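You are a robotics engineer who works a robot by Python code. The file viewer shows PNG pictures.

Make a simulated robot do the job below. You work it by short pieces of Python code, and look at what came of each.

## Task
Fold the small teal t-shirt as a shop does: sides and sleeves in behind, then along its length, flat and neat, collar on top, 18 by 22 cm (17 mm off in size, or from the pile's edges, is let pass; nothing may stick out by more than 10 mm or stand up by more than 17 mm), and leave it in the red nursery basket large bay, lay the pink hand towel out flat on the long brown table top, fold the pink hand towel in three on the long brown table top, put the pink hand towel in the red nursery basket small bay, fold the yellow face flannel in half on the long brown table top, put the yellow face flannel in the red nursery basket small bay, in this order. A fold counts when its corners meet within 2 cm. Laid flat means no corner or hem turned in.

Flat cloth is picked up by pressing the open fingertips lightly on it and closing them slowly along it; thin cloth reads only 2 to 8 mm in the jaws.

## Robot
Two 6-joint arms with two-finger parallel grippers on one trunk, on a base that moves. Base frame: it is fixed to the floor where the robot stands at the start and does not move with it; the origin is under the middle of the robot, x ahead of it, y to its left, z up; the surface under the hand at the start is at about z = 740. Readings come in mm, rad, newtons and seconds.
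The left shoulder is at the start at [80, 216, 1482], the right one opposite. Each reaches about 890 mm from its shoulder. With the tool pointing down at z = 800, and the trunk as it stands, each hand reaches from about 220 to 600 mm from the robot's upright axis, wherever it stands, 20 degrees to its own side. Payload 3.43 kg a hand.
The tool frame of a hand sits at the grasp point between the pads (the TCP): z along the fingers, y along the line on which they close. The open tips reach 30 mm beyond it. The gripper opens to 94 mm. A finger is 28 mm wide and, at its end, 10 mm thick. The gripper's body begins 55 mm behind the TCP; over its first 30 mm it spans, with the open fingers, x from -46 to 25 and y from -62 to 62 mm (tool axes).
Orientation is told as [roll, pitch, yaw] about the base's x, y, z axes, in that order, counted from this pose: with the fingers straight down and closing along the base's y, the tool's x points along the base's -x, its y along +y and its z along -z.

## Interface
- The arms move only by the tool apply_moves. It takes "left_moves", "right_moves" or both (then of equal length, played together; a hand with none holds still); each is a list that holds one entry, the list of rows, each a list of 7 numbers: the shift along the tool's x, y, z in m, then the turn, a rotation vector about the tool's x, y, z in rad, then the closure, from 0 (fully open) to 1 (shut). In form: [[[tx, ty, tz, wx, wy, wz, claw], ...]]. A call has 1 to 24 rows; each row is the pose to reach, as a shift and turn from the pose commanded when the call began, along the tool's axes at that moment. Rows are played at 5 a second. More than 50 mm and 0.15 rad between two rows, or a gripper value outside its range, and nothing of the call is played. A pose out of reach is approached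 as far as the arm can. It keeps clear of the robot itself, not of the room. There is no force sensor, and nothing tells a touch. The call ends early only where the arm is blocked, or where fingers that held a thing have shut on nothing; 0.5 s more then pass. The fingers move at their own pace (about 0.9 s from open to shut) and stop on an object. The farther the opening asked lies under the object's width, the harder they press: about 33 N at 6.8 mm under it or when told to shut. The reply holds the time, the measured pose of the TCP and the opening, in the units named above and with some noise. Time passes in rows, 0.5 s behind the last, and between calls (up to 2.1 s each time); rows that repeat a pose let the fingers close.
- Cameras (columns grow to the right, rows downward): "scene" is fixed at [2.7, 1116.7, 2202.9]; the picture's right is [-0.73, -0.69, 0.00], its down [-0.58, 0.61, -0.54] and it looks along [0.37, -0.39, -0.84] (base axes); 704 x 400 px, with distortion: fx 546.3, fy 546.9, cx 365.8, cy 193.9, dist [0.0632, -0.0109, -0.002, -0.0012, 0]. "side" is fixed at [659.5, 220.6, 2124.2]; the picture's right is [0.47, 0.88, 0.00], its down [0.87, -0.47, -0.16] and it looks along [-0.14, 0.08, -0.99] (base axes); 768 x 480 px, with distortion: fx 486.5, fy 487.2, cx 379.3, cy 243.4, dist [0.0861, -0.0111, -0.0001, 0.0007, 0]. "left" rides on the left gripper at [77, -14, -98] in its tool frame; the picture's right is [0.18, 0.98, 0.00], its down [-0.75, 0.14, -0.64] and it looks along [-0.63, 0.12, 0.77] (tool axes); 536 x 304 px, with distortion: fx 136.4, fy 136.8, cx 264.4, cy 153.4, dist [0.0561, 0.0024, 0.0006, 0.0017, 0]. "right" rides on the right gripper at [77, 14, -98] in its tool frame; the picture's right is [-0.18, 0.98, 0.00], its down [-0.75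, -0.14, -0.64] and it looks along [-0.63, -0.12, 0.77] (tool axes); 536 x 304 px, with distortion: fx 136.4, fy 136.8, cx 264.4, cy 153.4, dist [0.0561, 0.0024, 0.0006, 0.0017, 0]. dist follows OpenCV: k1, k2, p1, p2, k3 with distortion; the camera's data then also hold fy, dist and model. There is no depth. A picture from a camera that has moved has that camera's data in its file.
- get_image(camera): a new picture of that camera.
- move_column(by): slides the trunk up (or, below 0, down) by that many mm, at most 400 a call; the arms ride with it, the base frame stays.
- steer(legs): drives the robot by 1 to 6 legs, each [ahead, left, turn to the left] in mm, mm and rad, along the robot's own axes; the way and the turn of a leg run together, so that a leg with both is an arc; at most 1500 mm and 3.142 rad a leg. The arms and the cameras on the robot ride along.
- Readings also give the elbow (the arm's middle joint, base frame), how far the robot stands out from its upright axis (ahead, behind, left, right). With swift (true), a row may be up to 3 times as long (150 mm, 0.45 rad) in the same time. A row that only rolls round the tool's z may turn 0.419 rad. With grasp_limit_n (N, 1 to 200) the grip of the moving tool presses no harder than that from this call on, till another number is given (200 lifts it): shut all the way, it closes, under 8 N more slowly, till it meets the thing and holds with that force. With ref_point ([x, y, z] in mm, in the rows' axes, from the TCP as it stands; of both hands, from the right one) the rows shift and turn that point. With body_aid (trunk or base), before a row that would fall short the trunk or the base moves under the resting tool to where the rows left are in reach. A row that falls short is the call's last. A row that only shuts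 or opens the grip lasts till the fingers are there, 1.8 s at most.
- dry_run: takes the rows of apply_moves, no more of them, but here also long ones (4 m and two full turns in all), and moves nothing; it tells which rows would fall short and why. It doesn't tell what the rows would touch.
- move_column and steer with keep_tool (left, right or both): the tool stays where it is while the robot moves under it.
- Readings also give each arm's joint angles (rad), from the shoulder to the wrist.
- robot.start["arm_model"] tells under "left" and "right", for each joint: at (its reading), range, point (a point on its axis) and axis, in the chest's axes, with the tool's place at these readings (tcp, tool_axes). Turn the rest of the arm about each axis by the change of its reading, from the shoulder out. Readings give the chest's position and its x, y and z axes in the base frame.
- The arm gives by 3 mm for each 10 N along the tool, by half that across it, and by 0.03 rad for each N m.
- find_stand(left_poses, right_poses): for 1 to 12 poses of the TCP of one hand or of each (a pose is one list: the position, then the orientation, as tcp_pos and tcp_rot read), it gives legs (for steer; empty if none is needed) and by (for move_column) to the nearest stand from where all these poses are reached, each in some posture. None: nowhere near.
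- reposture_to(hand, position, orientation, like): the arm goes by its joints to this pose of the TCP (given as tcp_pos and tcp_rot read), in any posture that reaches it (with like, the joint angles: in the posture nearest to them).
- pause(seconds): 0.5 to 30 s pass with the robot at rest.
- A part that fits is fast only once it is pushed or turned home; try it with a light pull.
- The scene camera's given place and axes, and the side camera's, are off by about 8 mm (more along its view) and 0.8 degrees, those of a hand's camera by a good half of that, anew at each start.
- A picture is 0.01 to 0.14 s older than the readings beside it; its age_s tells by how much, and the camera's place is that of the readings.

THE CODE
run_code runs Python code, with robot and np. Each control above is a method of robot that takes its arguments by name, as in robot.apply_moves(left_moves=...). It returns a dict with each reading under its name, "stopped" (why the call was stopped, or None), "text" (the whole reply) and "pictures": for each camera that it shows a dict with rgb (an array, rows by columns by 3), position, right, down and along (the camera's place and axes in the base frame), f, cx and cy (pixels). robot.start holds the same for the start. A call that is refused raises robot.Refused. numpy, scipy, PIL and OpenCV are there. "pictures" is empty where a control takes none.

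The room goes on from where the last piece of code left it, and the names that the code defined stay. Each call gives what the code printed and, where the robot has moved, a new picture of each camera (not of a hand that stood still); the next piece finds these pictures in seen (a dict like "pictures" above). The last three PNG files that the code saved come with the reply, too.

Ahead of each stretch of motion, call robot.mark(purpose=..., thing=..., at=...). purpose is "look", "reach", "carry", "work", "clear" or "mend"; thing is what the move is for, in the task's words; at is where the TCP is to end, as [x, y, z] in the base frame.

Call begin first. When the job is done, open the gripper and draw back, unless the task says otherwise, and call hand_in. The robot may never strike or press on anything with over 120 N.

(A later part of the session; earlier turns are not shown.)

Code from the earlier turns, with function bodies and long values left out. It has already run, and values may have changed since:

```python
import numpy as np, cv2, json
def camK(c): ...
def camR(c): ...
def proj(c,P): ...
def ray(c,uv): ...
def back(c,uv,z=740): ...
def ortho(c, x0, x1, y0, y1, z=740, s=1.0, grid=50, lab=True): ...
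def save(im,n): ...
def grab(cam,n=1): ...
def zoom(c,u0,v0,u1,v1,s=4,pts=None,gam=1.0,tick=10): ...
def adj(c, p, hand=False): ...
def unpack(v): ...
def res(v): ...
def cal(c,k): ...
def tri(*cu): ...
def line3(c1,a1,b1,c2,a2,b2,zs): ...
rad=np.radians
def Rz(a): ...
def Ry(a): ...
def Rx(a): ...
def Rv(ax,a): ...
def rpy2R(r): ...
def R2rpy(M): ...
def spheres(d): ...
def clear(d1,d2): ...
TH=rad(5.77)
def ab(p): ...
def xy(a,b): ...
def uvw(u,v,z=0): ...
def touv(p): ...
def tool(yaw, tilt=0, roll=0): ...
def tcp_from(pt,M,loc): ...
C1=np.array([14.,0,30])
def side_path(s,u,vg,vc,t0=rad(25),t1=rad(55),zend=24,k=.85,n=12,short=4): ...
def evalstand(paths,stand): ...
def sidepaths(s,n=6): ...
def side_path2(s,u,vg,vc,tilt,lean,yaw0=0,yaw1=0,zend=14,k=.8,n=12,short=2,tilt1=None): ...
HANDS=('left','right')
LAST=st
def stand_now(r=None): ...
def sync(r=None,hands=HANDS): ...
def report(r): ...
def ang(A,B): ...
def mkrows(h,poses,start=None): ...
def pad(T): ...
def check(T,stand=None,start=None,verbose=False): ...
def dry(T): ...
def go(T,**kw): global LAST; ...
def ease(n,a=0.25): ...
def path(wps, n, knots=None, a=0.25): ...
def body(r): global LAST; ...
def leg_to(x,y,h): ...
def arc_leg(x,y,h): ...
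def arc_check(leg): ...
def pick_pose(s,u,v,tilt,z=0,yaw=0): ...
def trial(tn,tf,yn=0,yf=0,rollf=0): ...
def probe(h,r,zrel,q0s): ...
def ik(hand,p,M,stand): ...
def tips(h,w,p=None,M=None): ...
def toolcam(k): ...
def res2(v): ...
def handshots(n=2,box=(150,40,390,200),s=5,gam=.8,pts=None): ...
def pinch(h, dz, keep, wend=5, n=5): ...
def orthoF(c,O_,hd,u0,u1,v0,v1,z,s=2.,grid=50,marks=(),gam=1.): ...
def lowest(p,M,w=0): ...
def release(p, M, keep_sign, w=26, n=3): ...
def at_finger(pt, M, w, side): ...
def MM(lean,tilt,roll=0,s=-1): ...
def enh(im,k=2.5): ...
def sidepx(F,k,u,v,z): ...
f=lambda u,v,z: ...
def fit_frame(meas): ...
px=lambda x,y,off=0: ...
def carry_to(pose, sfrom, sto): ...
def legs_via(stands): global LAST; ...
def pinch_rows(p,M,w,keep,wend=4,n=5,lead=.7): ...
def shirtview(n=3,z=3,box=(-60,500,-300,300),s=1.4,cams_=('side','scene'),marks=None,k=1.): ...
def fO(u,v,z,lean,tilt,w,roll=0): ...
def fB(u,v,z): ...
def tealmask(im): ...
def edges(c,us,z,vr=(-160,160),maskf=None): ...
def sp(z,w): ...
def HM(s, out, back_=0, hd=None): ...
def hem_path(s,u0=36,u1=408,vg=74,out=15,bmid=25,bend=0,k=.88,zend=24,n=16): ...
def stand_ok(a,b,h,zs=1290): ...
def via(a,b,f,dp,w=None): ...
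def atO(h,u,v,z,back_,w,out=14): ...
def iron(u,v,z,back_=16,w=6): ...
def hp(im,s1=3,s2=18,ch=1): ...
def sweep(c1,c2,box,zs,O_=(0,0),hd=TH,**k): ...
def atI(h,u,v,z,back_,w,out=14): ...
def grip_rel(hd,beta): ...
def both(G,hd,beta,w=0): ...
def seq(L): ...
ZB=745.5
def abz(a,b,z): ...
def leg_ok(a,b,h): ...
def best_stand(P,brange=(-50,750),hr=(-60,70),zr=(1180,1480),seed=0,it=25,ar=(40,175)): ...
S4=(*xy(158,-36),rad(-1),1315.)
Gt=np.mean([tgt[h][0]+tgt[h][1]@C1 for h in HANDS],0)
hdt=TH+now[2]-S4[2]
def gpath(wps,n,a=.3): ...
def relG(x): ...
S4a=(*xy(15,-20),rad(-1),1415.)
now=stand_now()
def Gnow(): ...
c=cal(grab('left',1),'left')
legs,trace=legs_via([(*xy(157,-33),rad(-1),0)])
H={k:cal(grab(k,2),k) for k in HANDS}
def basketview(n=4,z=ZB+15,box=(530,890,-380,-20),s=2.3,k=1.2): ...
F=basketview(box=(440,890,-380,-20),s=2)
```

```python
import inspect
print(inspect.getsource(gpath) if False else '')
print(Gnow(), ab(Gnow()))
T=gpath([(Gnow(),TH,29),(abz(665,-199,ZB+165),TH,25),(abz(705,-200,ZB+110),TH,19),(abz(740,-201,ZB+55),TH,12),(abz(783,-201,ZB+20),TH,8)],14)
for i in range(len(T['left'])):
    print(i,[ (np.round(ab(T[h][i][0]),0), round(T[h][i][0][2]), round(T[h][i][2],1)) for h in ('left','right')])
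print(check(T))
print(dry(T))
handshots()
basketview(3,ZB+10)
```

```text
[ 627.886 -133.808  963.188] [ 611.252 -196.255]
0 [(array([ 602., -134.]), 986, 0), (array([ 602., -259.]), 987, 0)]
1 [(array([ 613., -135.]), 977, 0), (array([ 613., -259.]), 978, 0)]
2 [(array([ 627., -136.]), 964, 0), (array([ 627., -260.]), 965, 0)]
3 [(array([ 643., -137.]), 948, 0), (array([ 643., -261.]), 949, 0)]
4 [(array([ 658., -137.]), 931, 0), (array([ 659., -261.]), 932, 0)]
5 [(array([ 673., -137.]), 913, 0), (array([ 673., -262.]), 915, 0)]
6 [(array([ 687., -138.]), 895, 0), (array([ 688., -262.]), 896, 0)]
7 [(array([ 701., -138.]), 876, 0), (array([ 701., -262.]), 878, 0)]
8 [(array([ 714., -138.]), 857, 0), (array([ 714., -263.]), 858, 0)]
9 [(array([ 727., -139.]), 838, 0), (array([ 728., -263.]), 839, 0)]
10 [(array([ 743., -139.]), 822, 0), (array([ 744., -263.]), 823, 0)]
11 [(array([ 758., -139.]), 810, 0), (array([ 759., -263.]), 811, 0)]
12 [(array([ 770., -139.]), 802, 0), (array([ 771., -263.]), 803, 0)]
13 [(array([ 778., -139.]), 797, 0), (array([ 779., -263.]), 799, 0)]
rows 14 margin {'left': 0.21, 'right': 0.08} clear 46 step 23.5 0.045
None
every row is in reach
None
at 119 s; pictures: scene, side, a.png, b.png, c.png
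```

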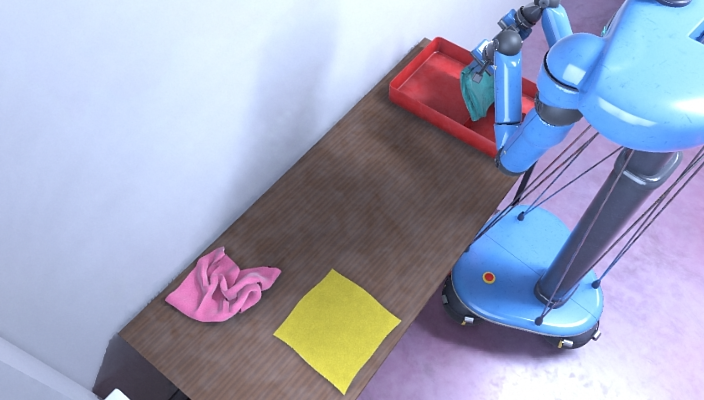

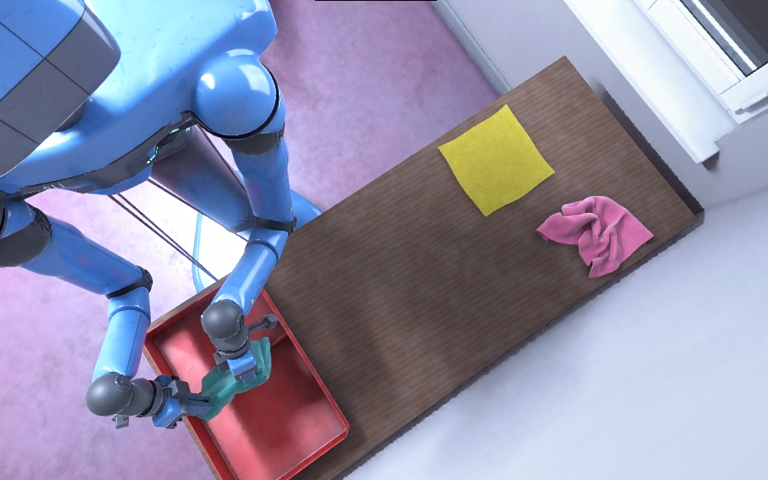

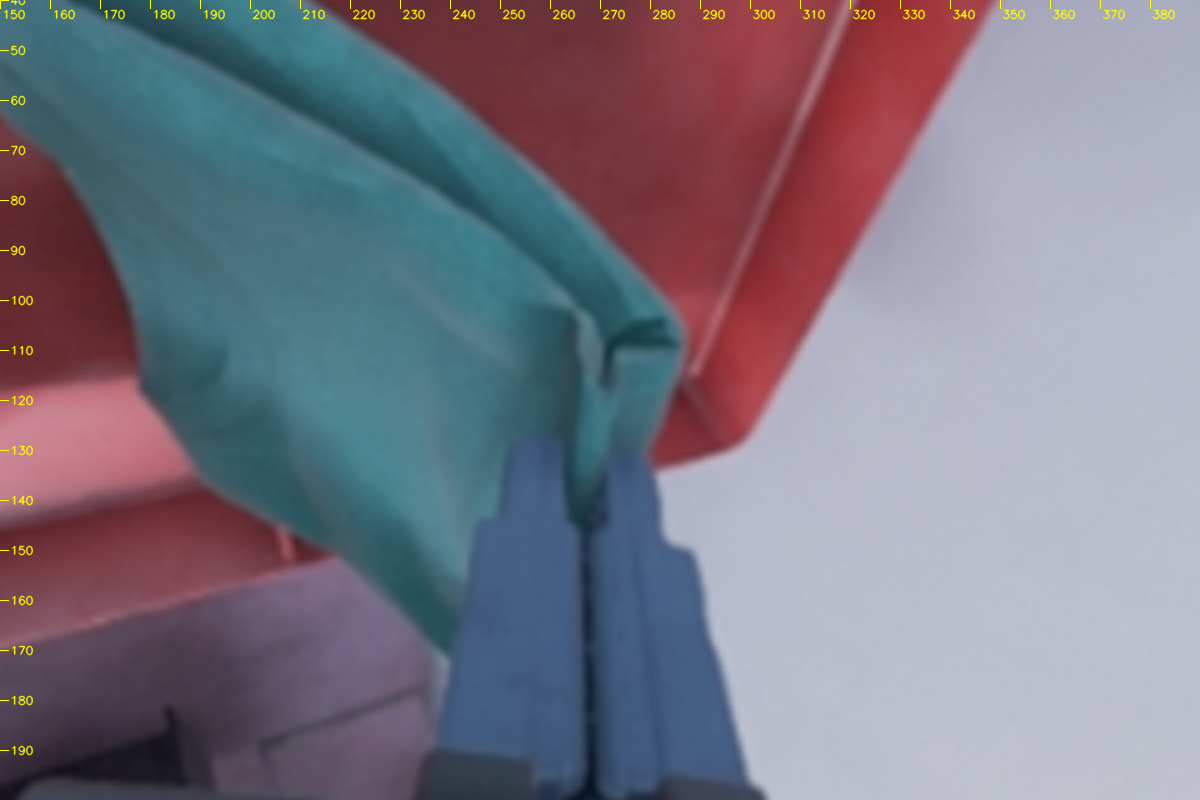

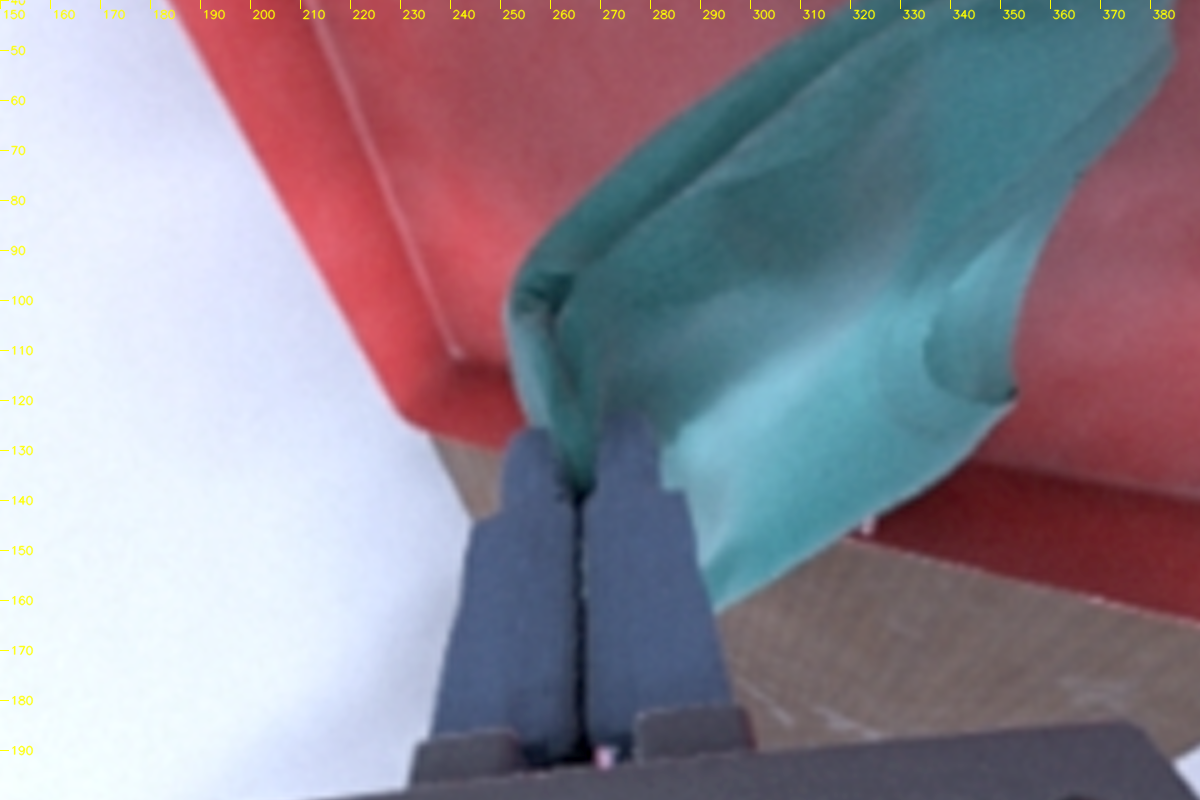

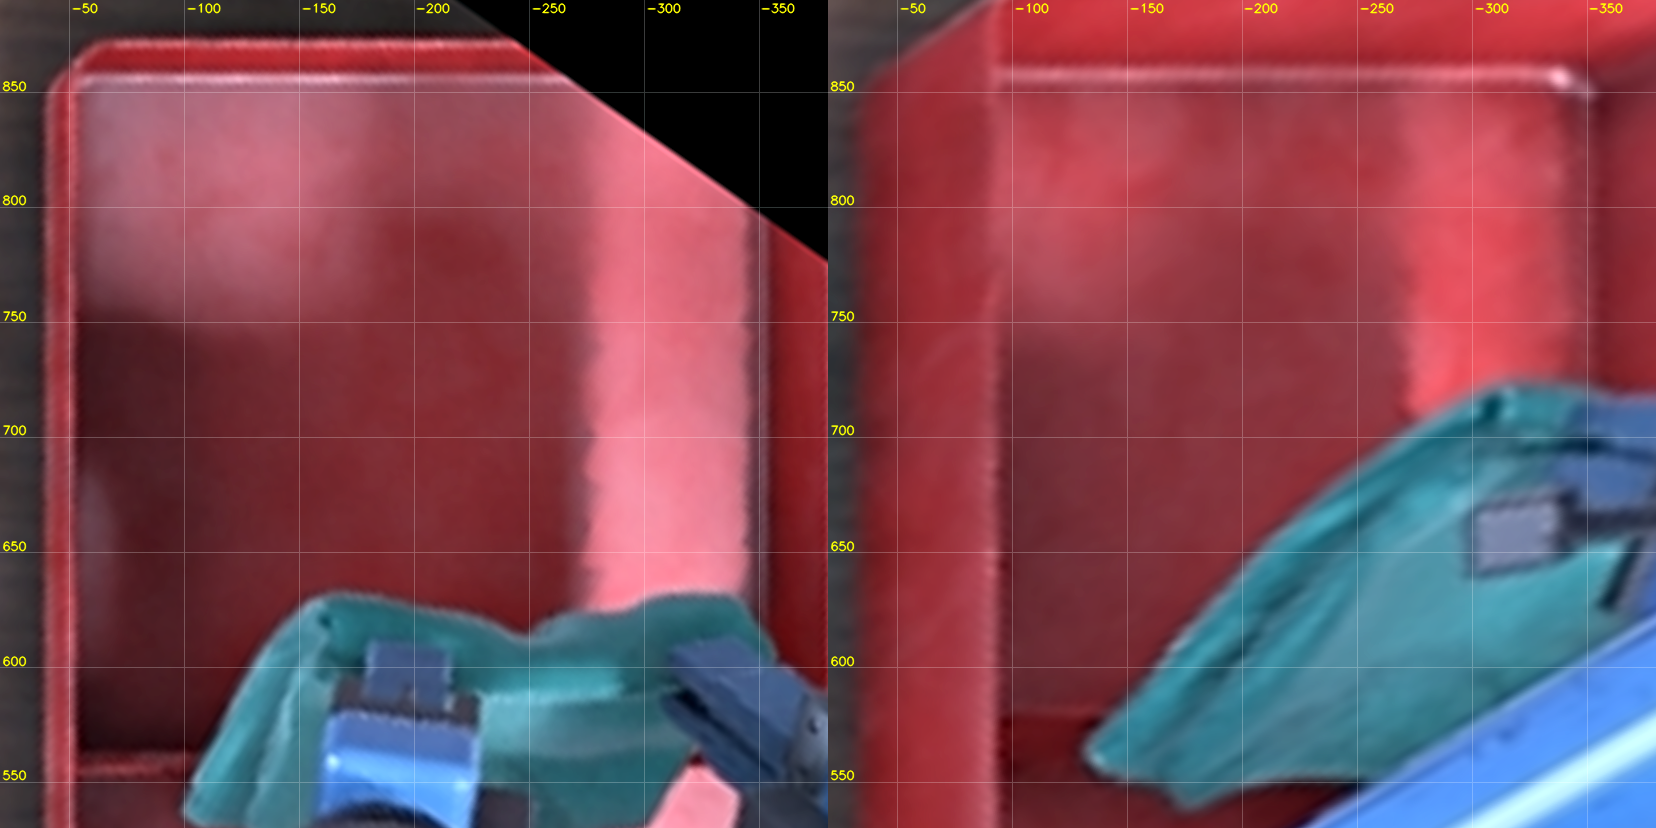

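```python
robot.mark(purpose='carry',thing='small teal t-shirt',at=[float(x) for x in abz(783,-201,ZB+20)])
r=go(T)
handshots()
basketview(3,ZB+10)
```

```text
t 122.0 stopped None stand [ 157.2    -16.7     -0.017 1309.6  ]
  left [788.5 -60.7 797. ] err [ 0.5 -0.8 -0.2] [ 0.001 -0.002 -0.002] w 6.1 q [-0.361, 0.604, 0.0, 0.955, 0.188, -1.311, -1.141]
  right [ 801.6 -183.9  798.4] err [ 0.3 -0.4 -0.1] [0.    0.005 0.   ] w 6.3 q [0.0, 0.579, 0.0, 1.005, 0.297, -1.485, -1.723]
at 122 s; pictures: scene, right, left, side, a.png, b.png, c.png
```

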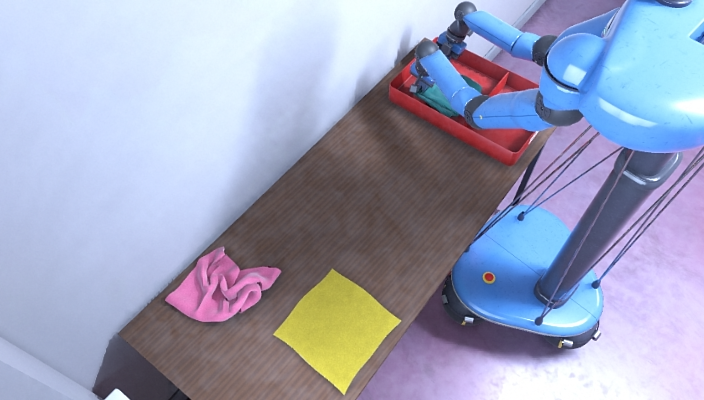

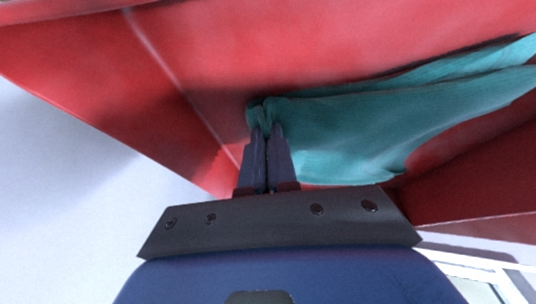

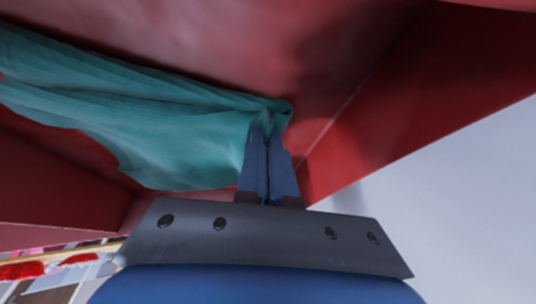

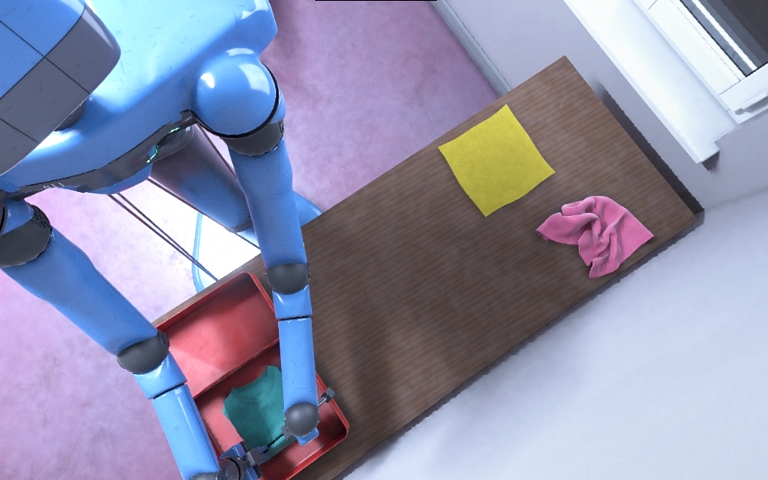

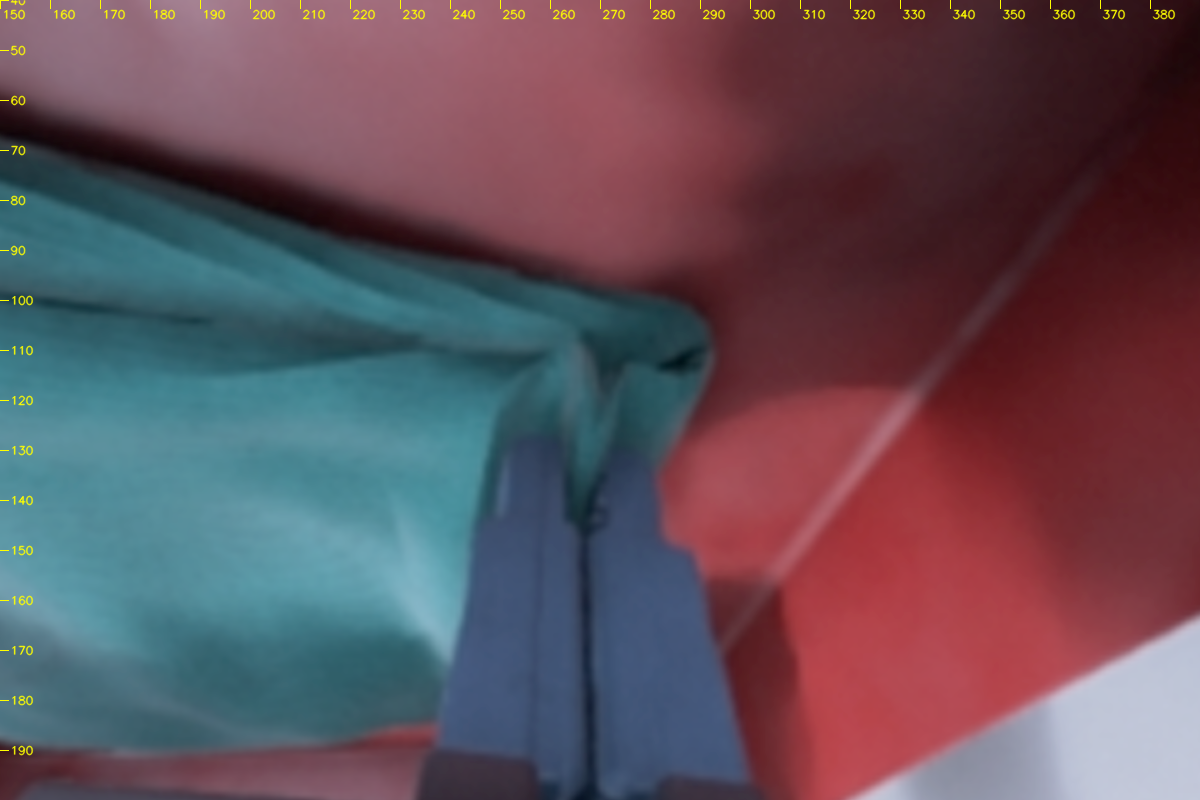

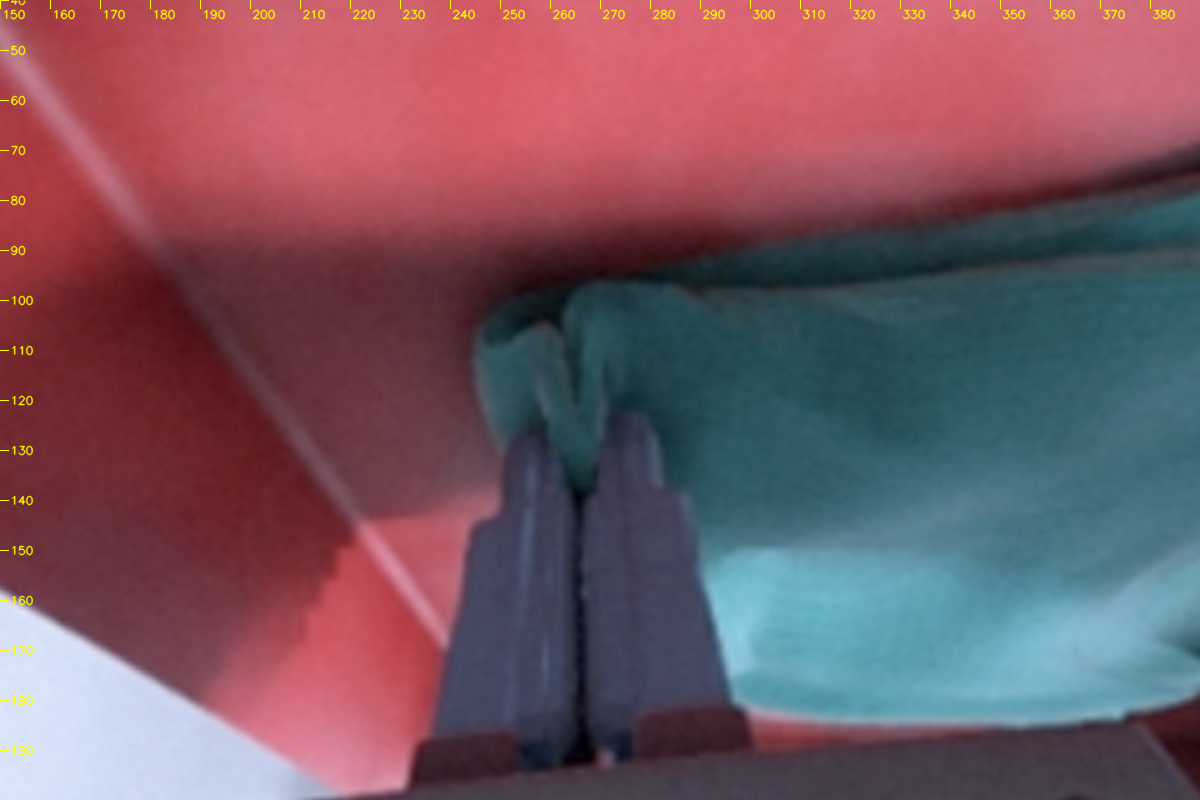

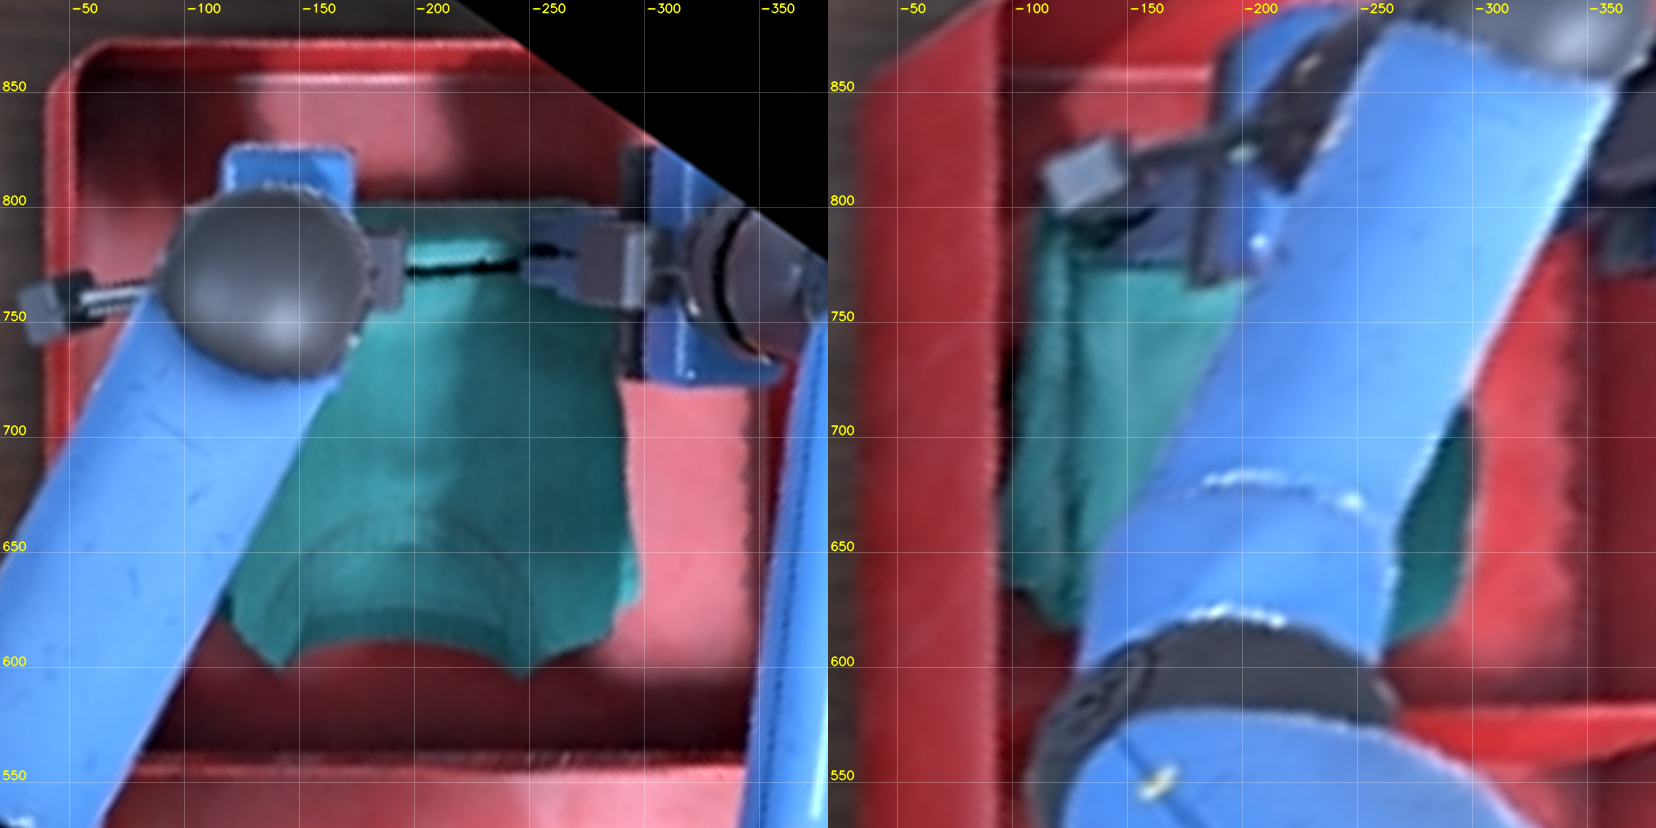

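```python
cl=cal(grab('left',6),'left'); cr=cal(grab('right',6),'right'); cs=cal(grab('side',6),'side'); cc=cal(grab('scene',6),'scene')
save(zoom(cl,0,0,300,220,5,gam=0.7),'a.png')
save(zoom(cr,236,0,536,220,5,gam=0.7),'b.png')
import cv2
A=zoom(cs,200,350,320,470,7,gam=0.7);B=zoom(cc,390,40,510,160,7,gam=0.7)
save(np.hstack([np.array(A),np.array(B)]),'c.png')
```

```text
at 122 s; pictures: a.png, b.png, c.png
```

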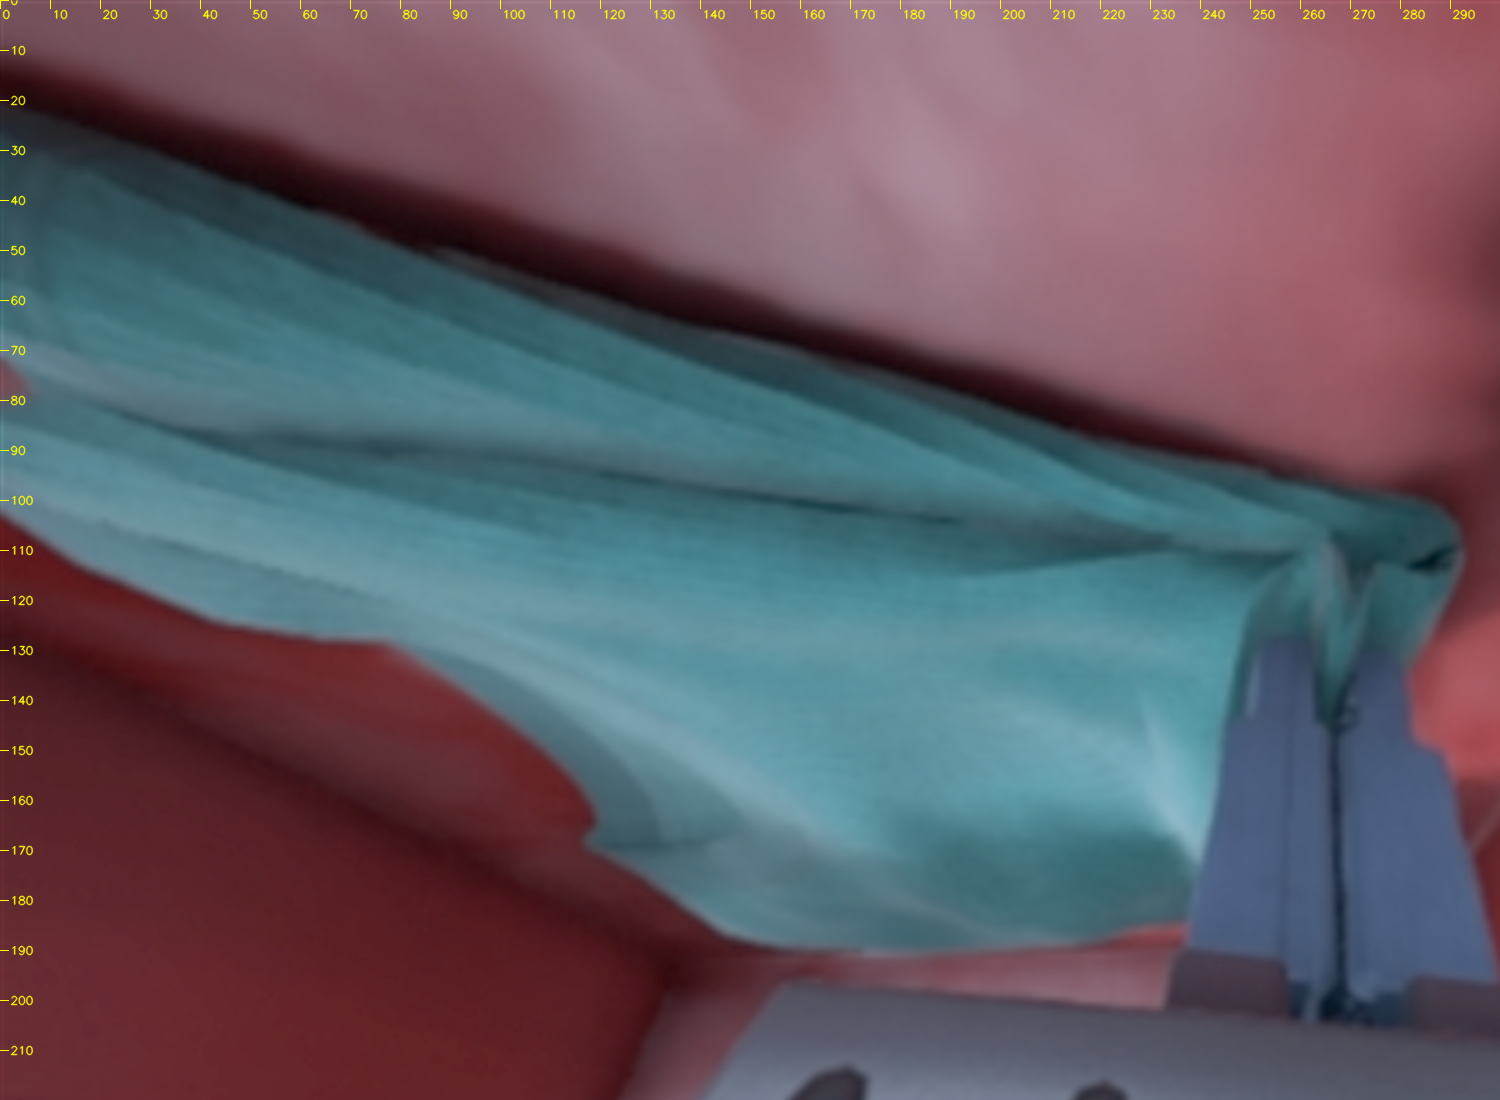

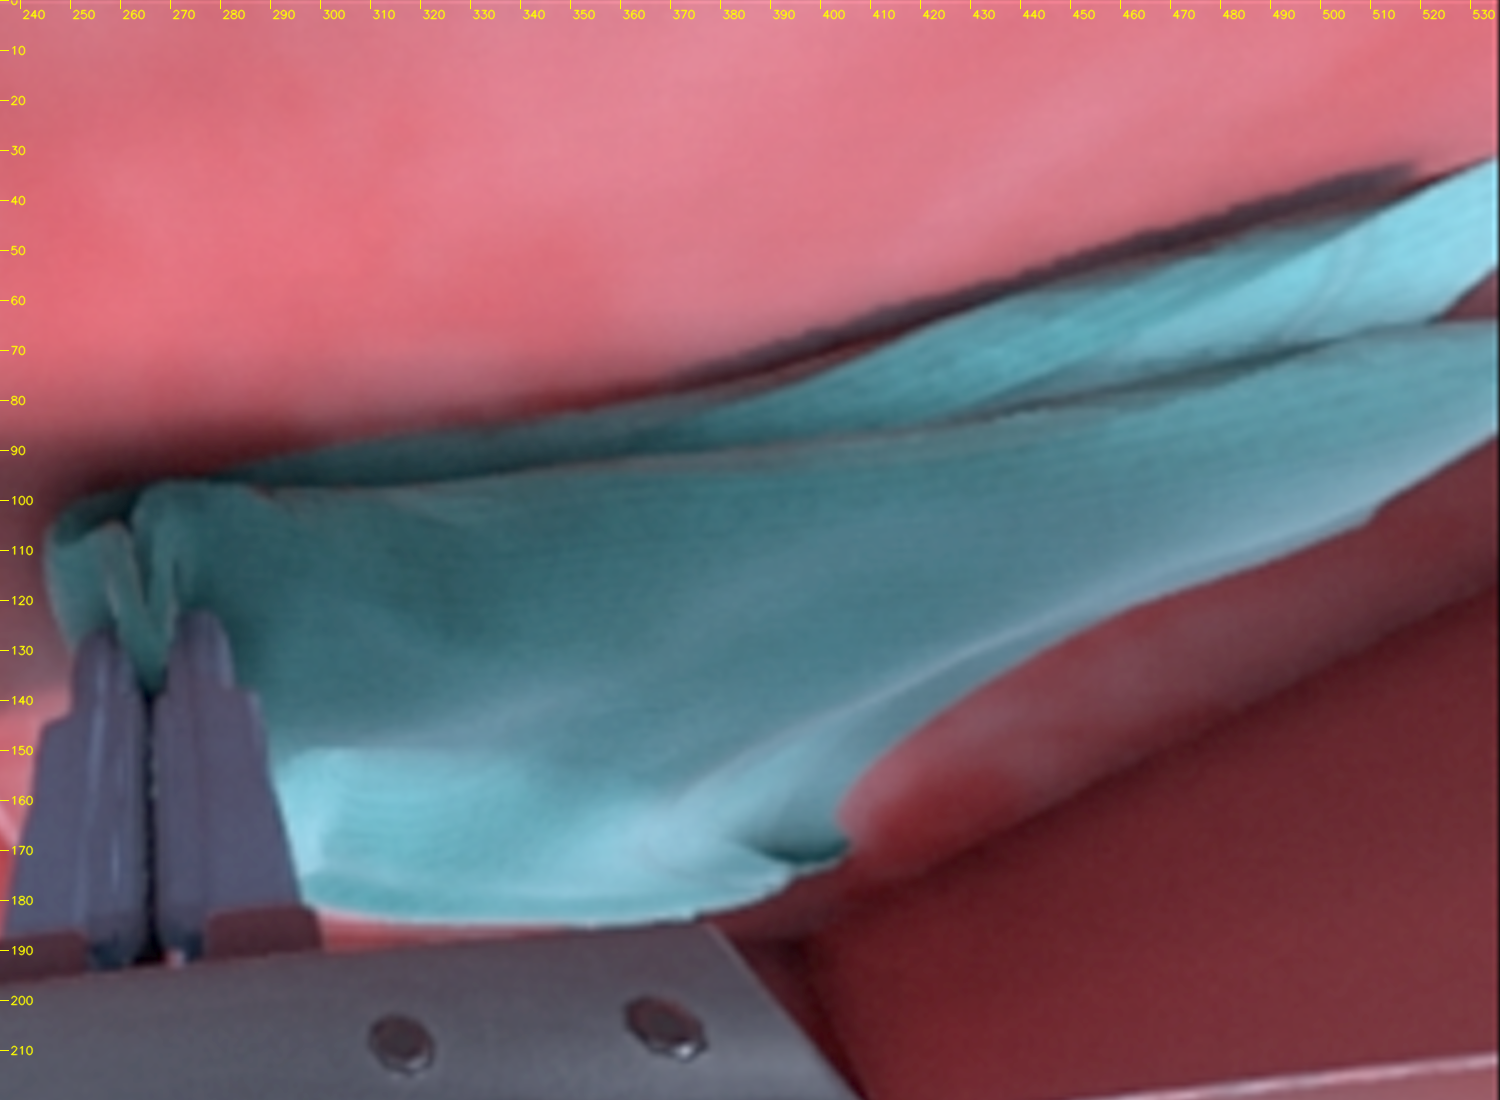

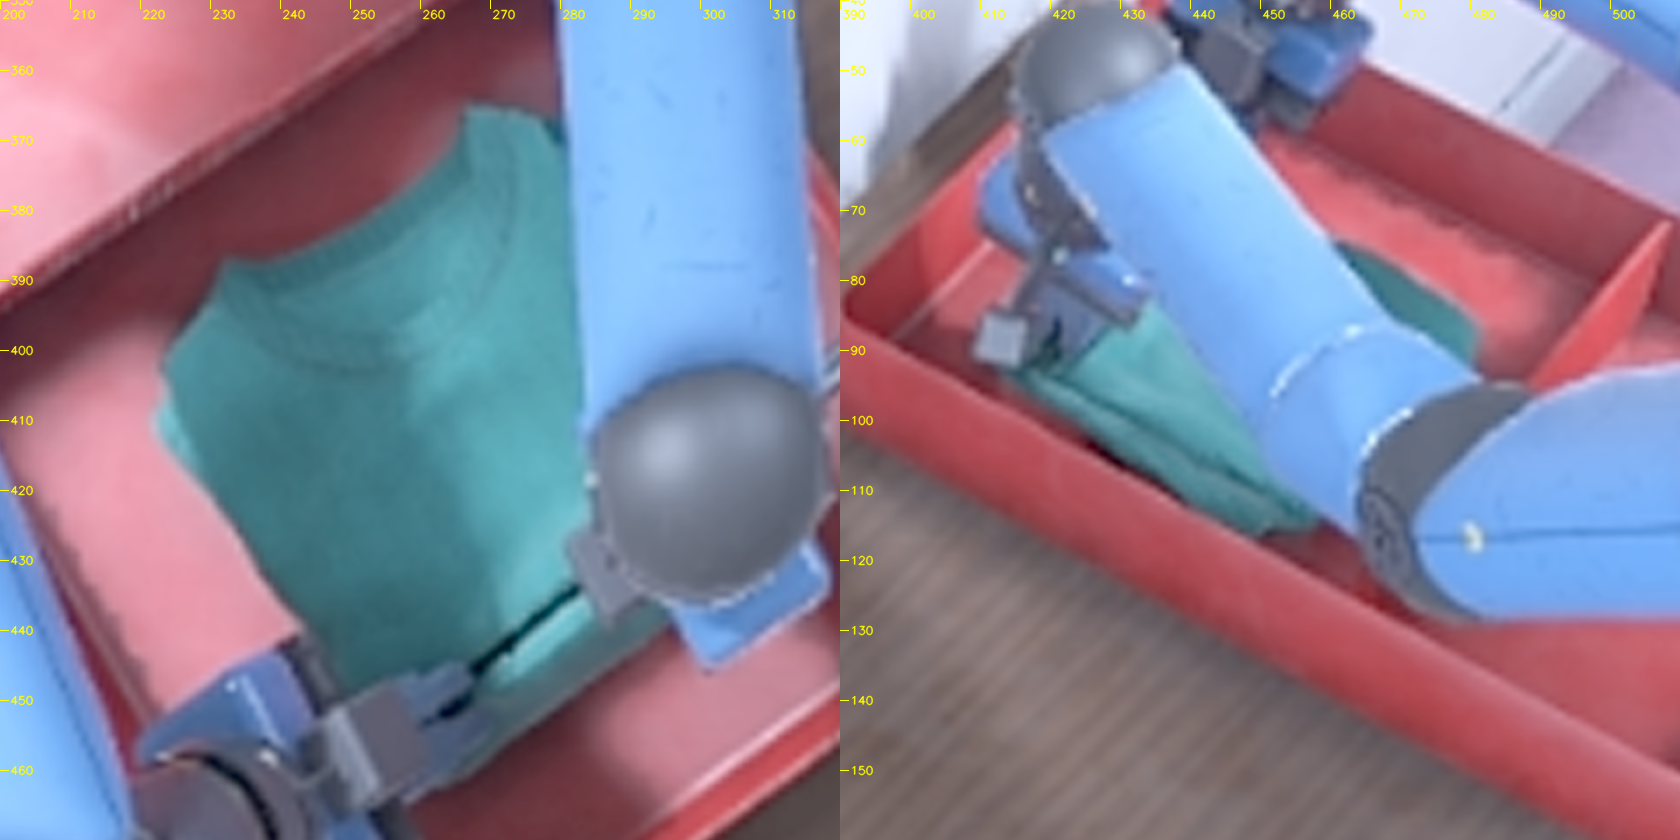

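```python
print(stand_now())
for be in (8,3,-5):
    T=gpath([(Gnow(),TH,8),(abz(794,-201,ZB+34),TH,(8+be)/2),(abz(806,-201,ZB+22),TH,be)],6)
    print(be); check(T); dry(T)
sa,sb=ab(stand_now()[:2]); print(sa,sb)
for zs in (1310,1280,1250,1220,1190):
    print(zs,stand_ok(sa,sb,stand_now()[2],zs))
print(robot.start['arm_model']['right'].keys())
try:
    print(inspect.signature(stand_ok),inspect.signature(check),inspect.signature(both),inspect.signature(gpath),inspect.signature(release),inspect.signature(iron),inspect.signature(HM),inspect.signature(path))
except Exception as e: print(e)
```

```text
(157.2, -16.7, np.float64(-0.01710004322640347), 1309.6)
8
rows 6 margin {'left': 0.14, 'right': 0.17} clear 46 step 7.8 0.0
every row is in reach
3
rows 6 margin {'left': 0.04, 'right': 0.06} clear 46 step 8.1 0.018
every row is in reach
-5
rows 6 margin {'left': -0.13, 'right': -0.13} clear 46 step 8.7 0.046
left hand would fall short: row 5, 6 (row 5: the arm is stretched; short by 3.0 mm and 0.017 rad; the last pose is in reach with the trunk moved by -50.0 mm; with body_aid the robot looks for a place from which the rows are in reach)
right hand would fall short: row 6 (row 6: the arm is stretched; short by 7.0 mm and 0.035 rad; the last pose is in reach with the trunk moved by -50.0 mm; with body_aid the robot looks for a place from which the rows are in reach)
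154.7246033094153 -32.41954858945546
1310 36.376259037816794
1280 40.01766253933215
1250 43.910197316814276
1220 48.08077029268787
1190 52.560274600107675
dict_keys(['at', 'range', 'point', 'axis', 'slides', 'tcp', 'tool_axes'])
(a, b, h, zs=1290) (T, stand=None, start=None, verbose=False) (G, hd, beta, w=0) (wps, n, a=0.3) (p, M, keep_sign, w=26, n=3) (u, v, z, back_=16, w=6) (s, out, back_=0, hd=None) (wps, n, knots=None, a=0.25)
at 122 s; pictures: scene, side
```

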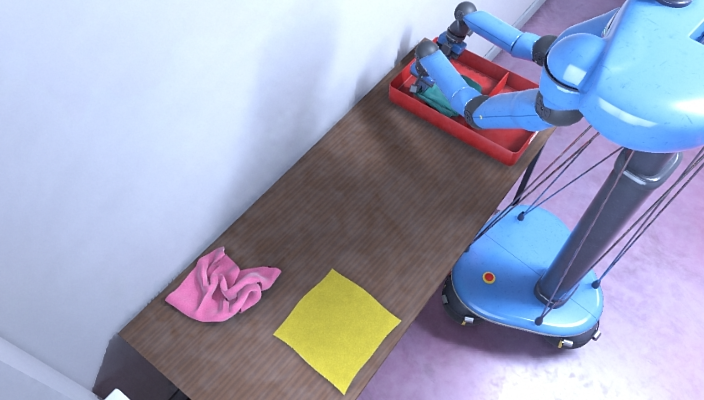

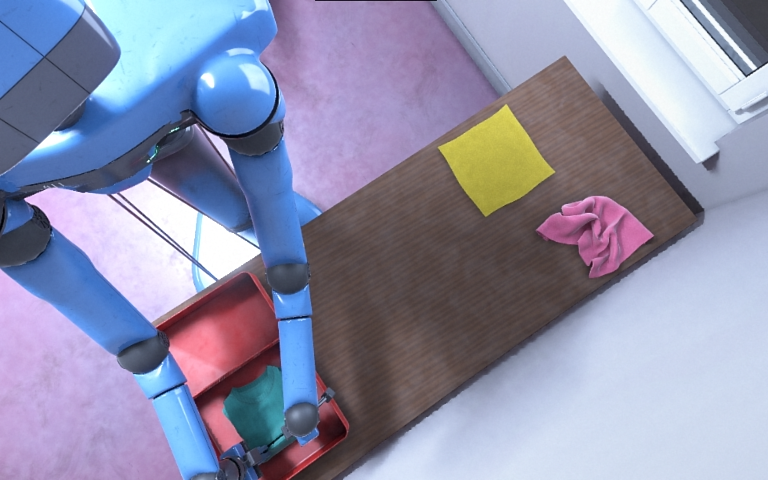

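```python
T=gpath([(Gnow(),TH,8),(abz(789,-200,ZB+38),TH,6),(abz(799,-199,ZB+36),TH,4),(abz(804,-198,ZB+22),TH,3)],8)
check(T); dry(T)
robot.mark(purpose='carry',thing='small teal t-shirt',at=[float(x) for x in abz(804,-198,ZB+22)])
r=go(T)
cl=cal(grab('left',4),'left'); cr=cal(grab('right',4),'right')
save(zoom(cl,0,0,320,220,4,gam=0.7),'a.png')
save(zoom(cr,216,0,536,220,4,gam=0.7),'b.png')
basketview(3,ZB+10)
```

```text
rows 8 margin {'left': 0.06, 'right': 0.08} clear 46 step 8.1 0.024
every row is in reach
t 124.1 stopped None stand [ 157.2    -16.8     -0.017 1309.6  ]
  left [812.7 -55.5 798.6] err [ 1.3 -1.  -0.9] [-0.001 -0.001  0.001] w 6.0 q [-0.325, 0.778, 0.0, 0.649, 0.243, -1.265, -1.192]
  right [ 825.1 -178.1  800.3] err [ 0.3  0.1 -0.5] [-0.004 -0.001  0.001] w 6.1 q [-0.016, 0.756, 0.0, 0.696, 0.283, -1.435, -1.723]
at 124 s; pictures: scene, right, left, side, a.png, b.png, c.png
```

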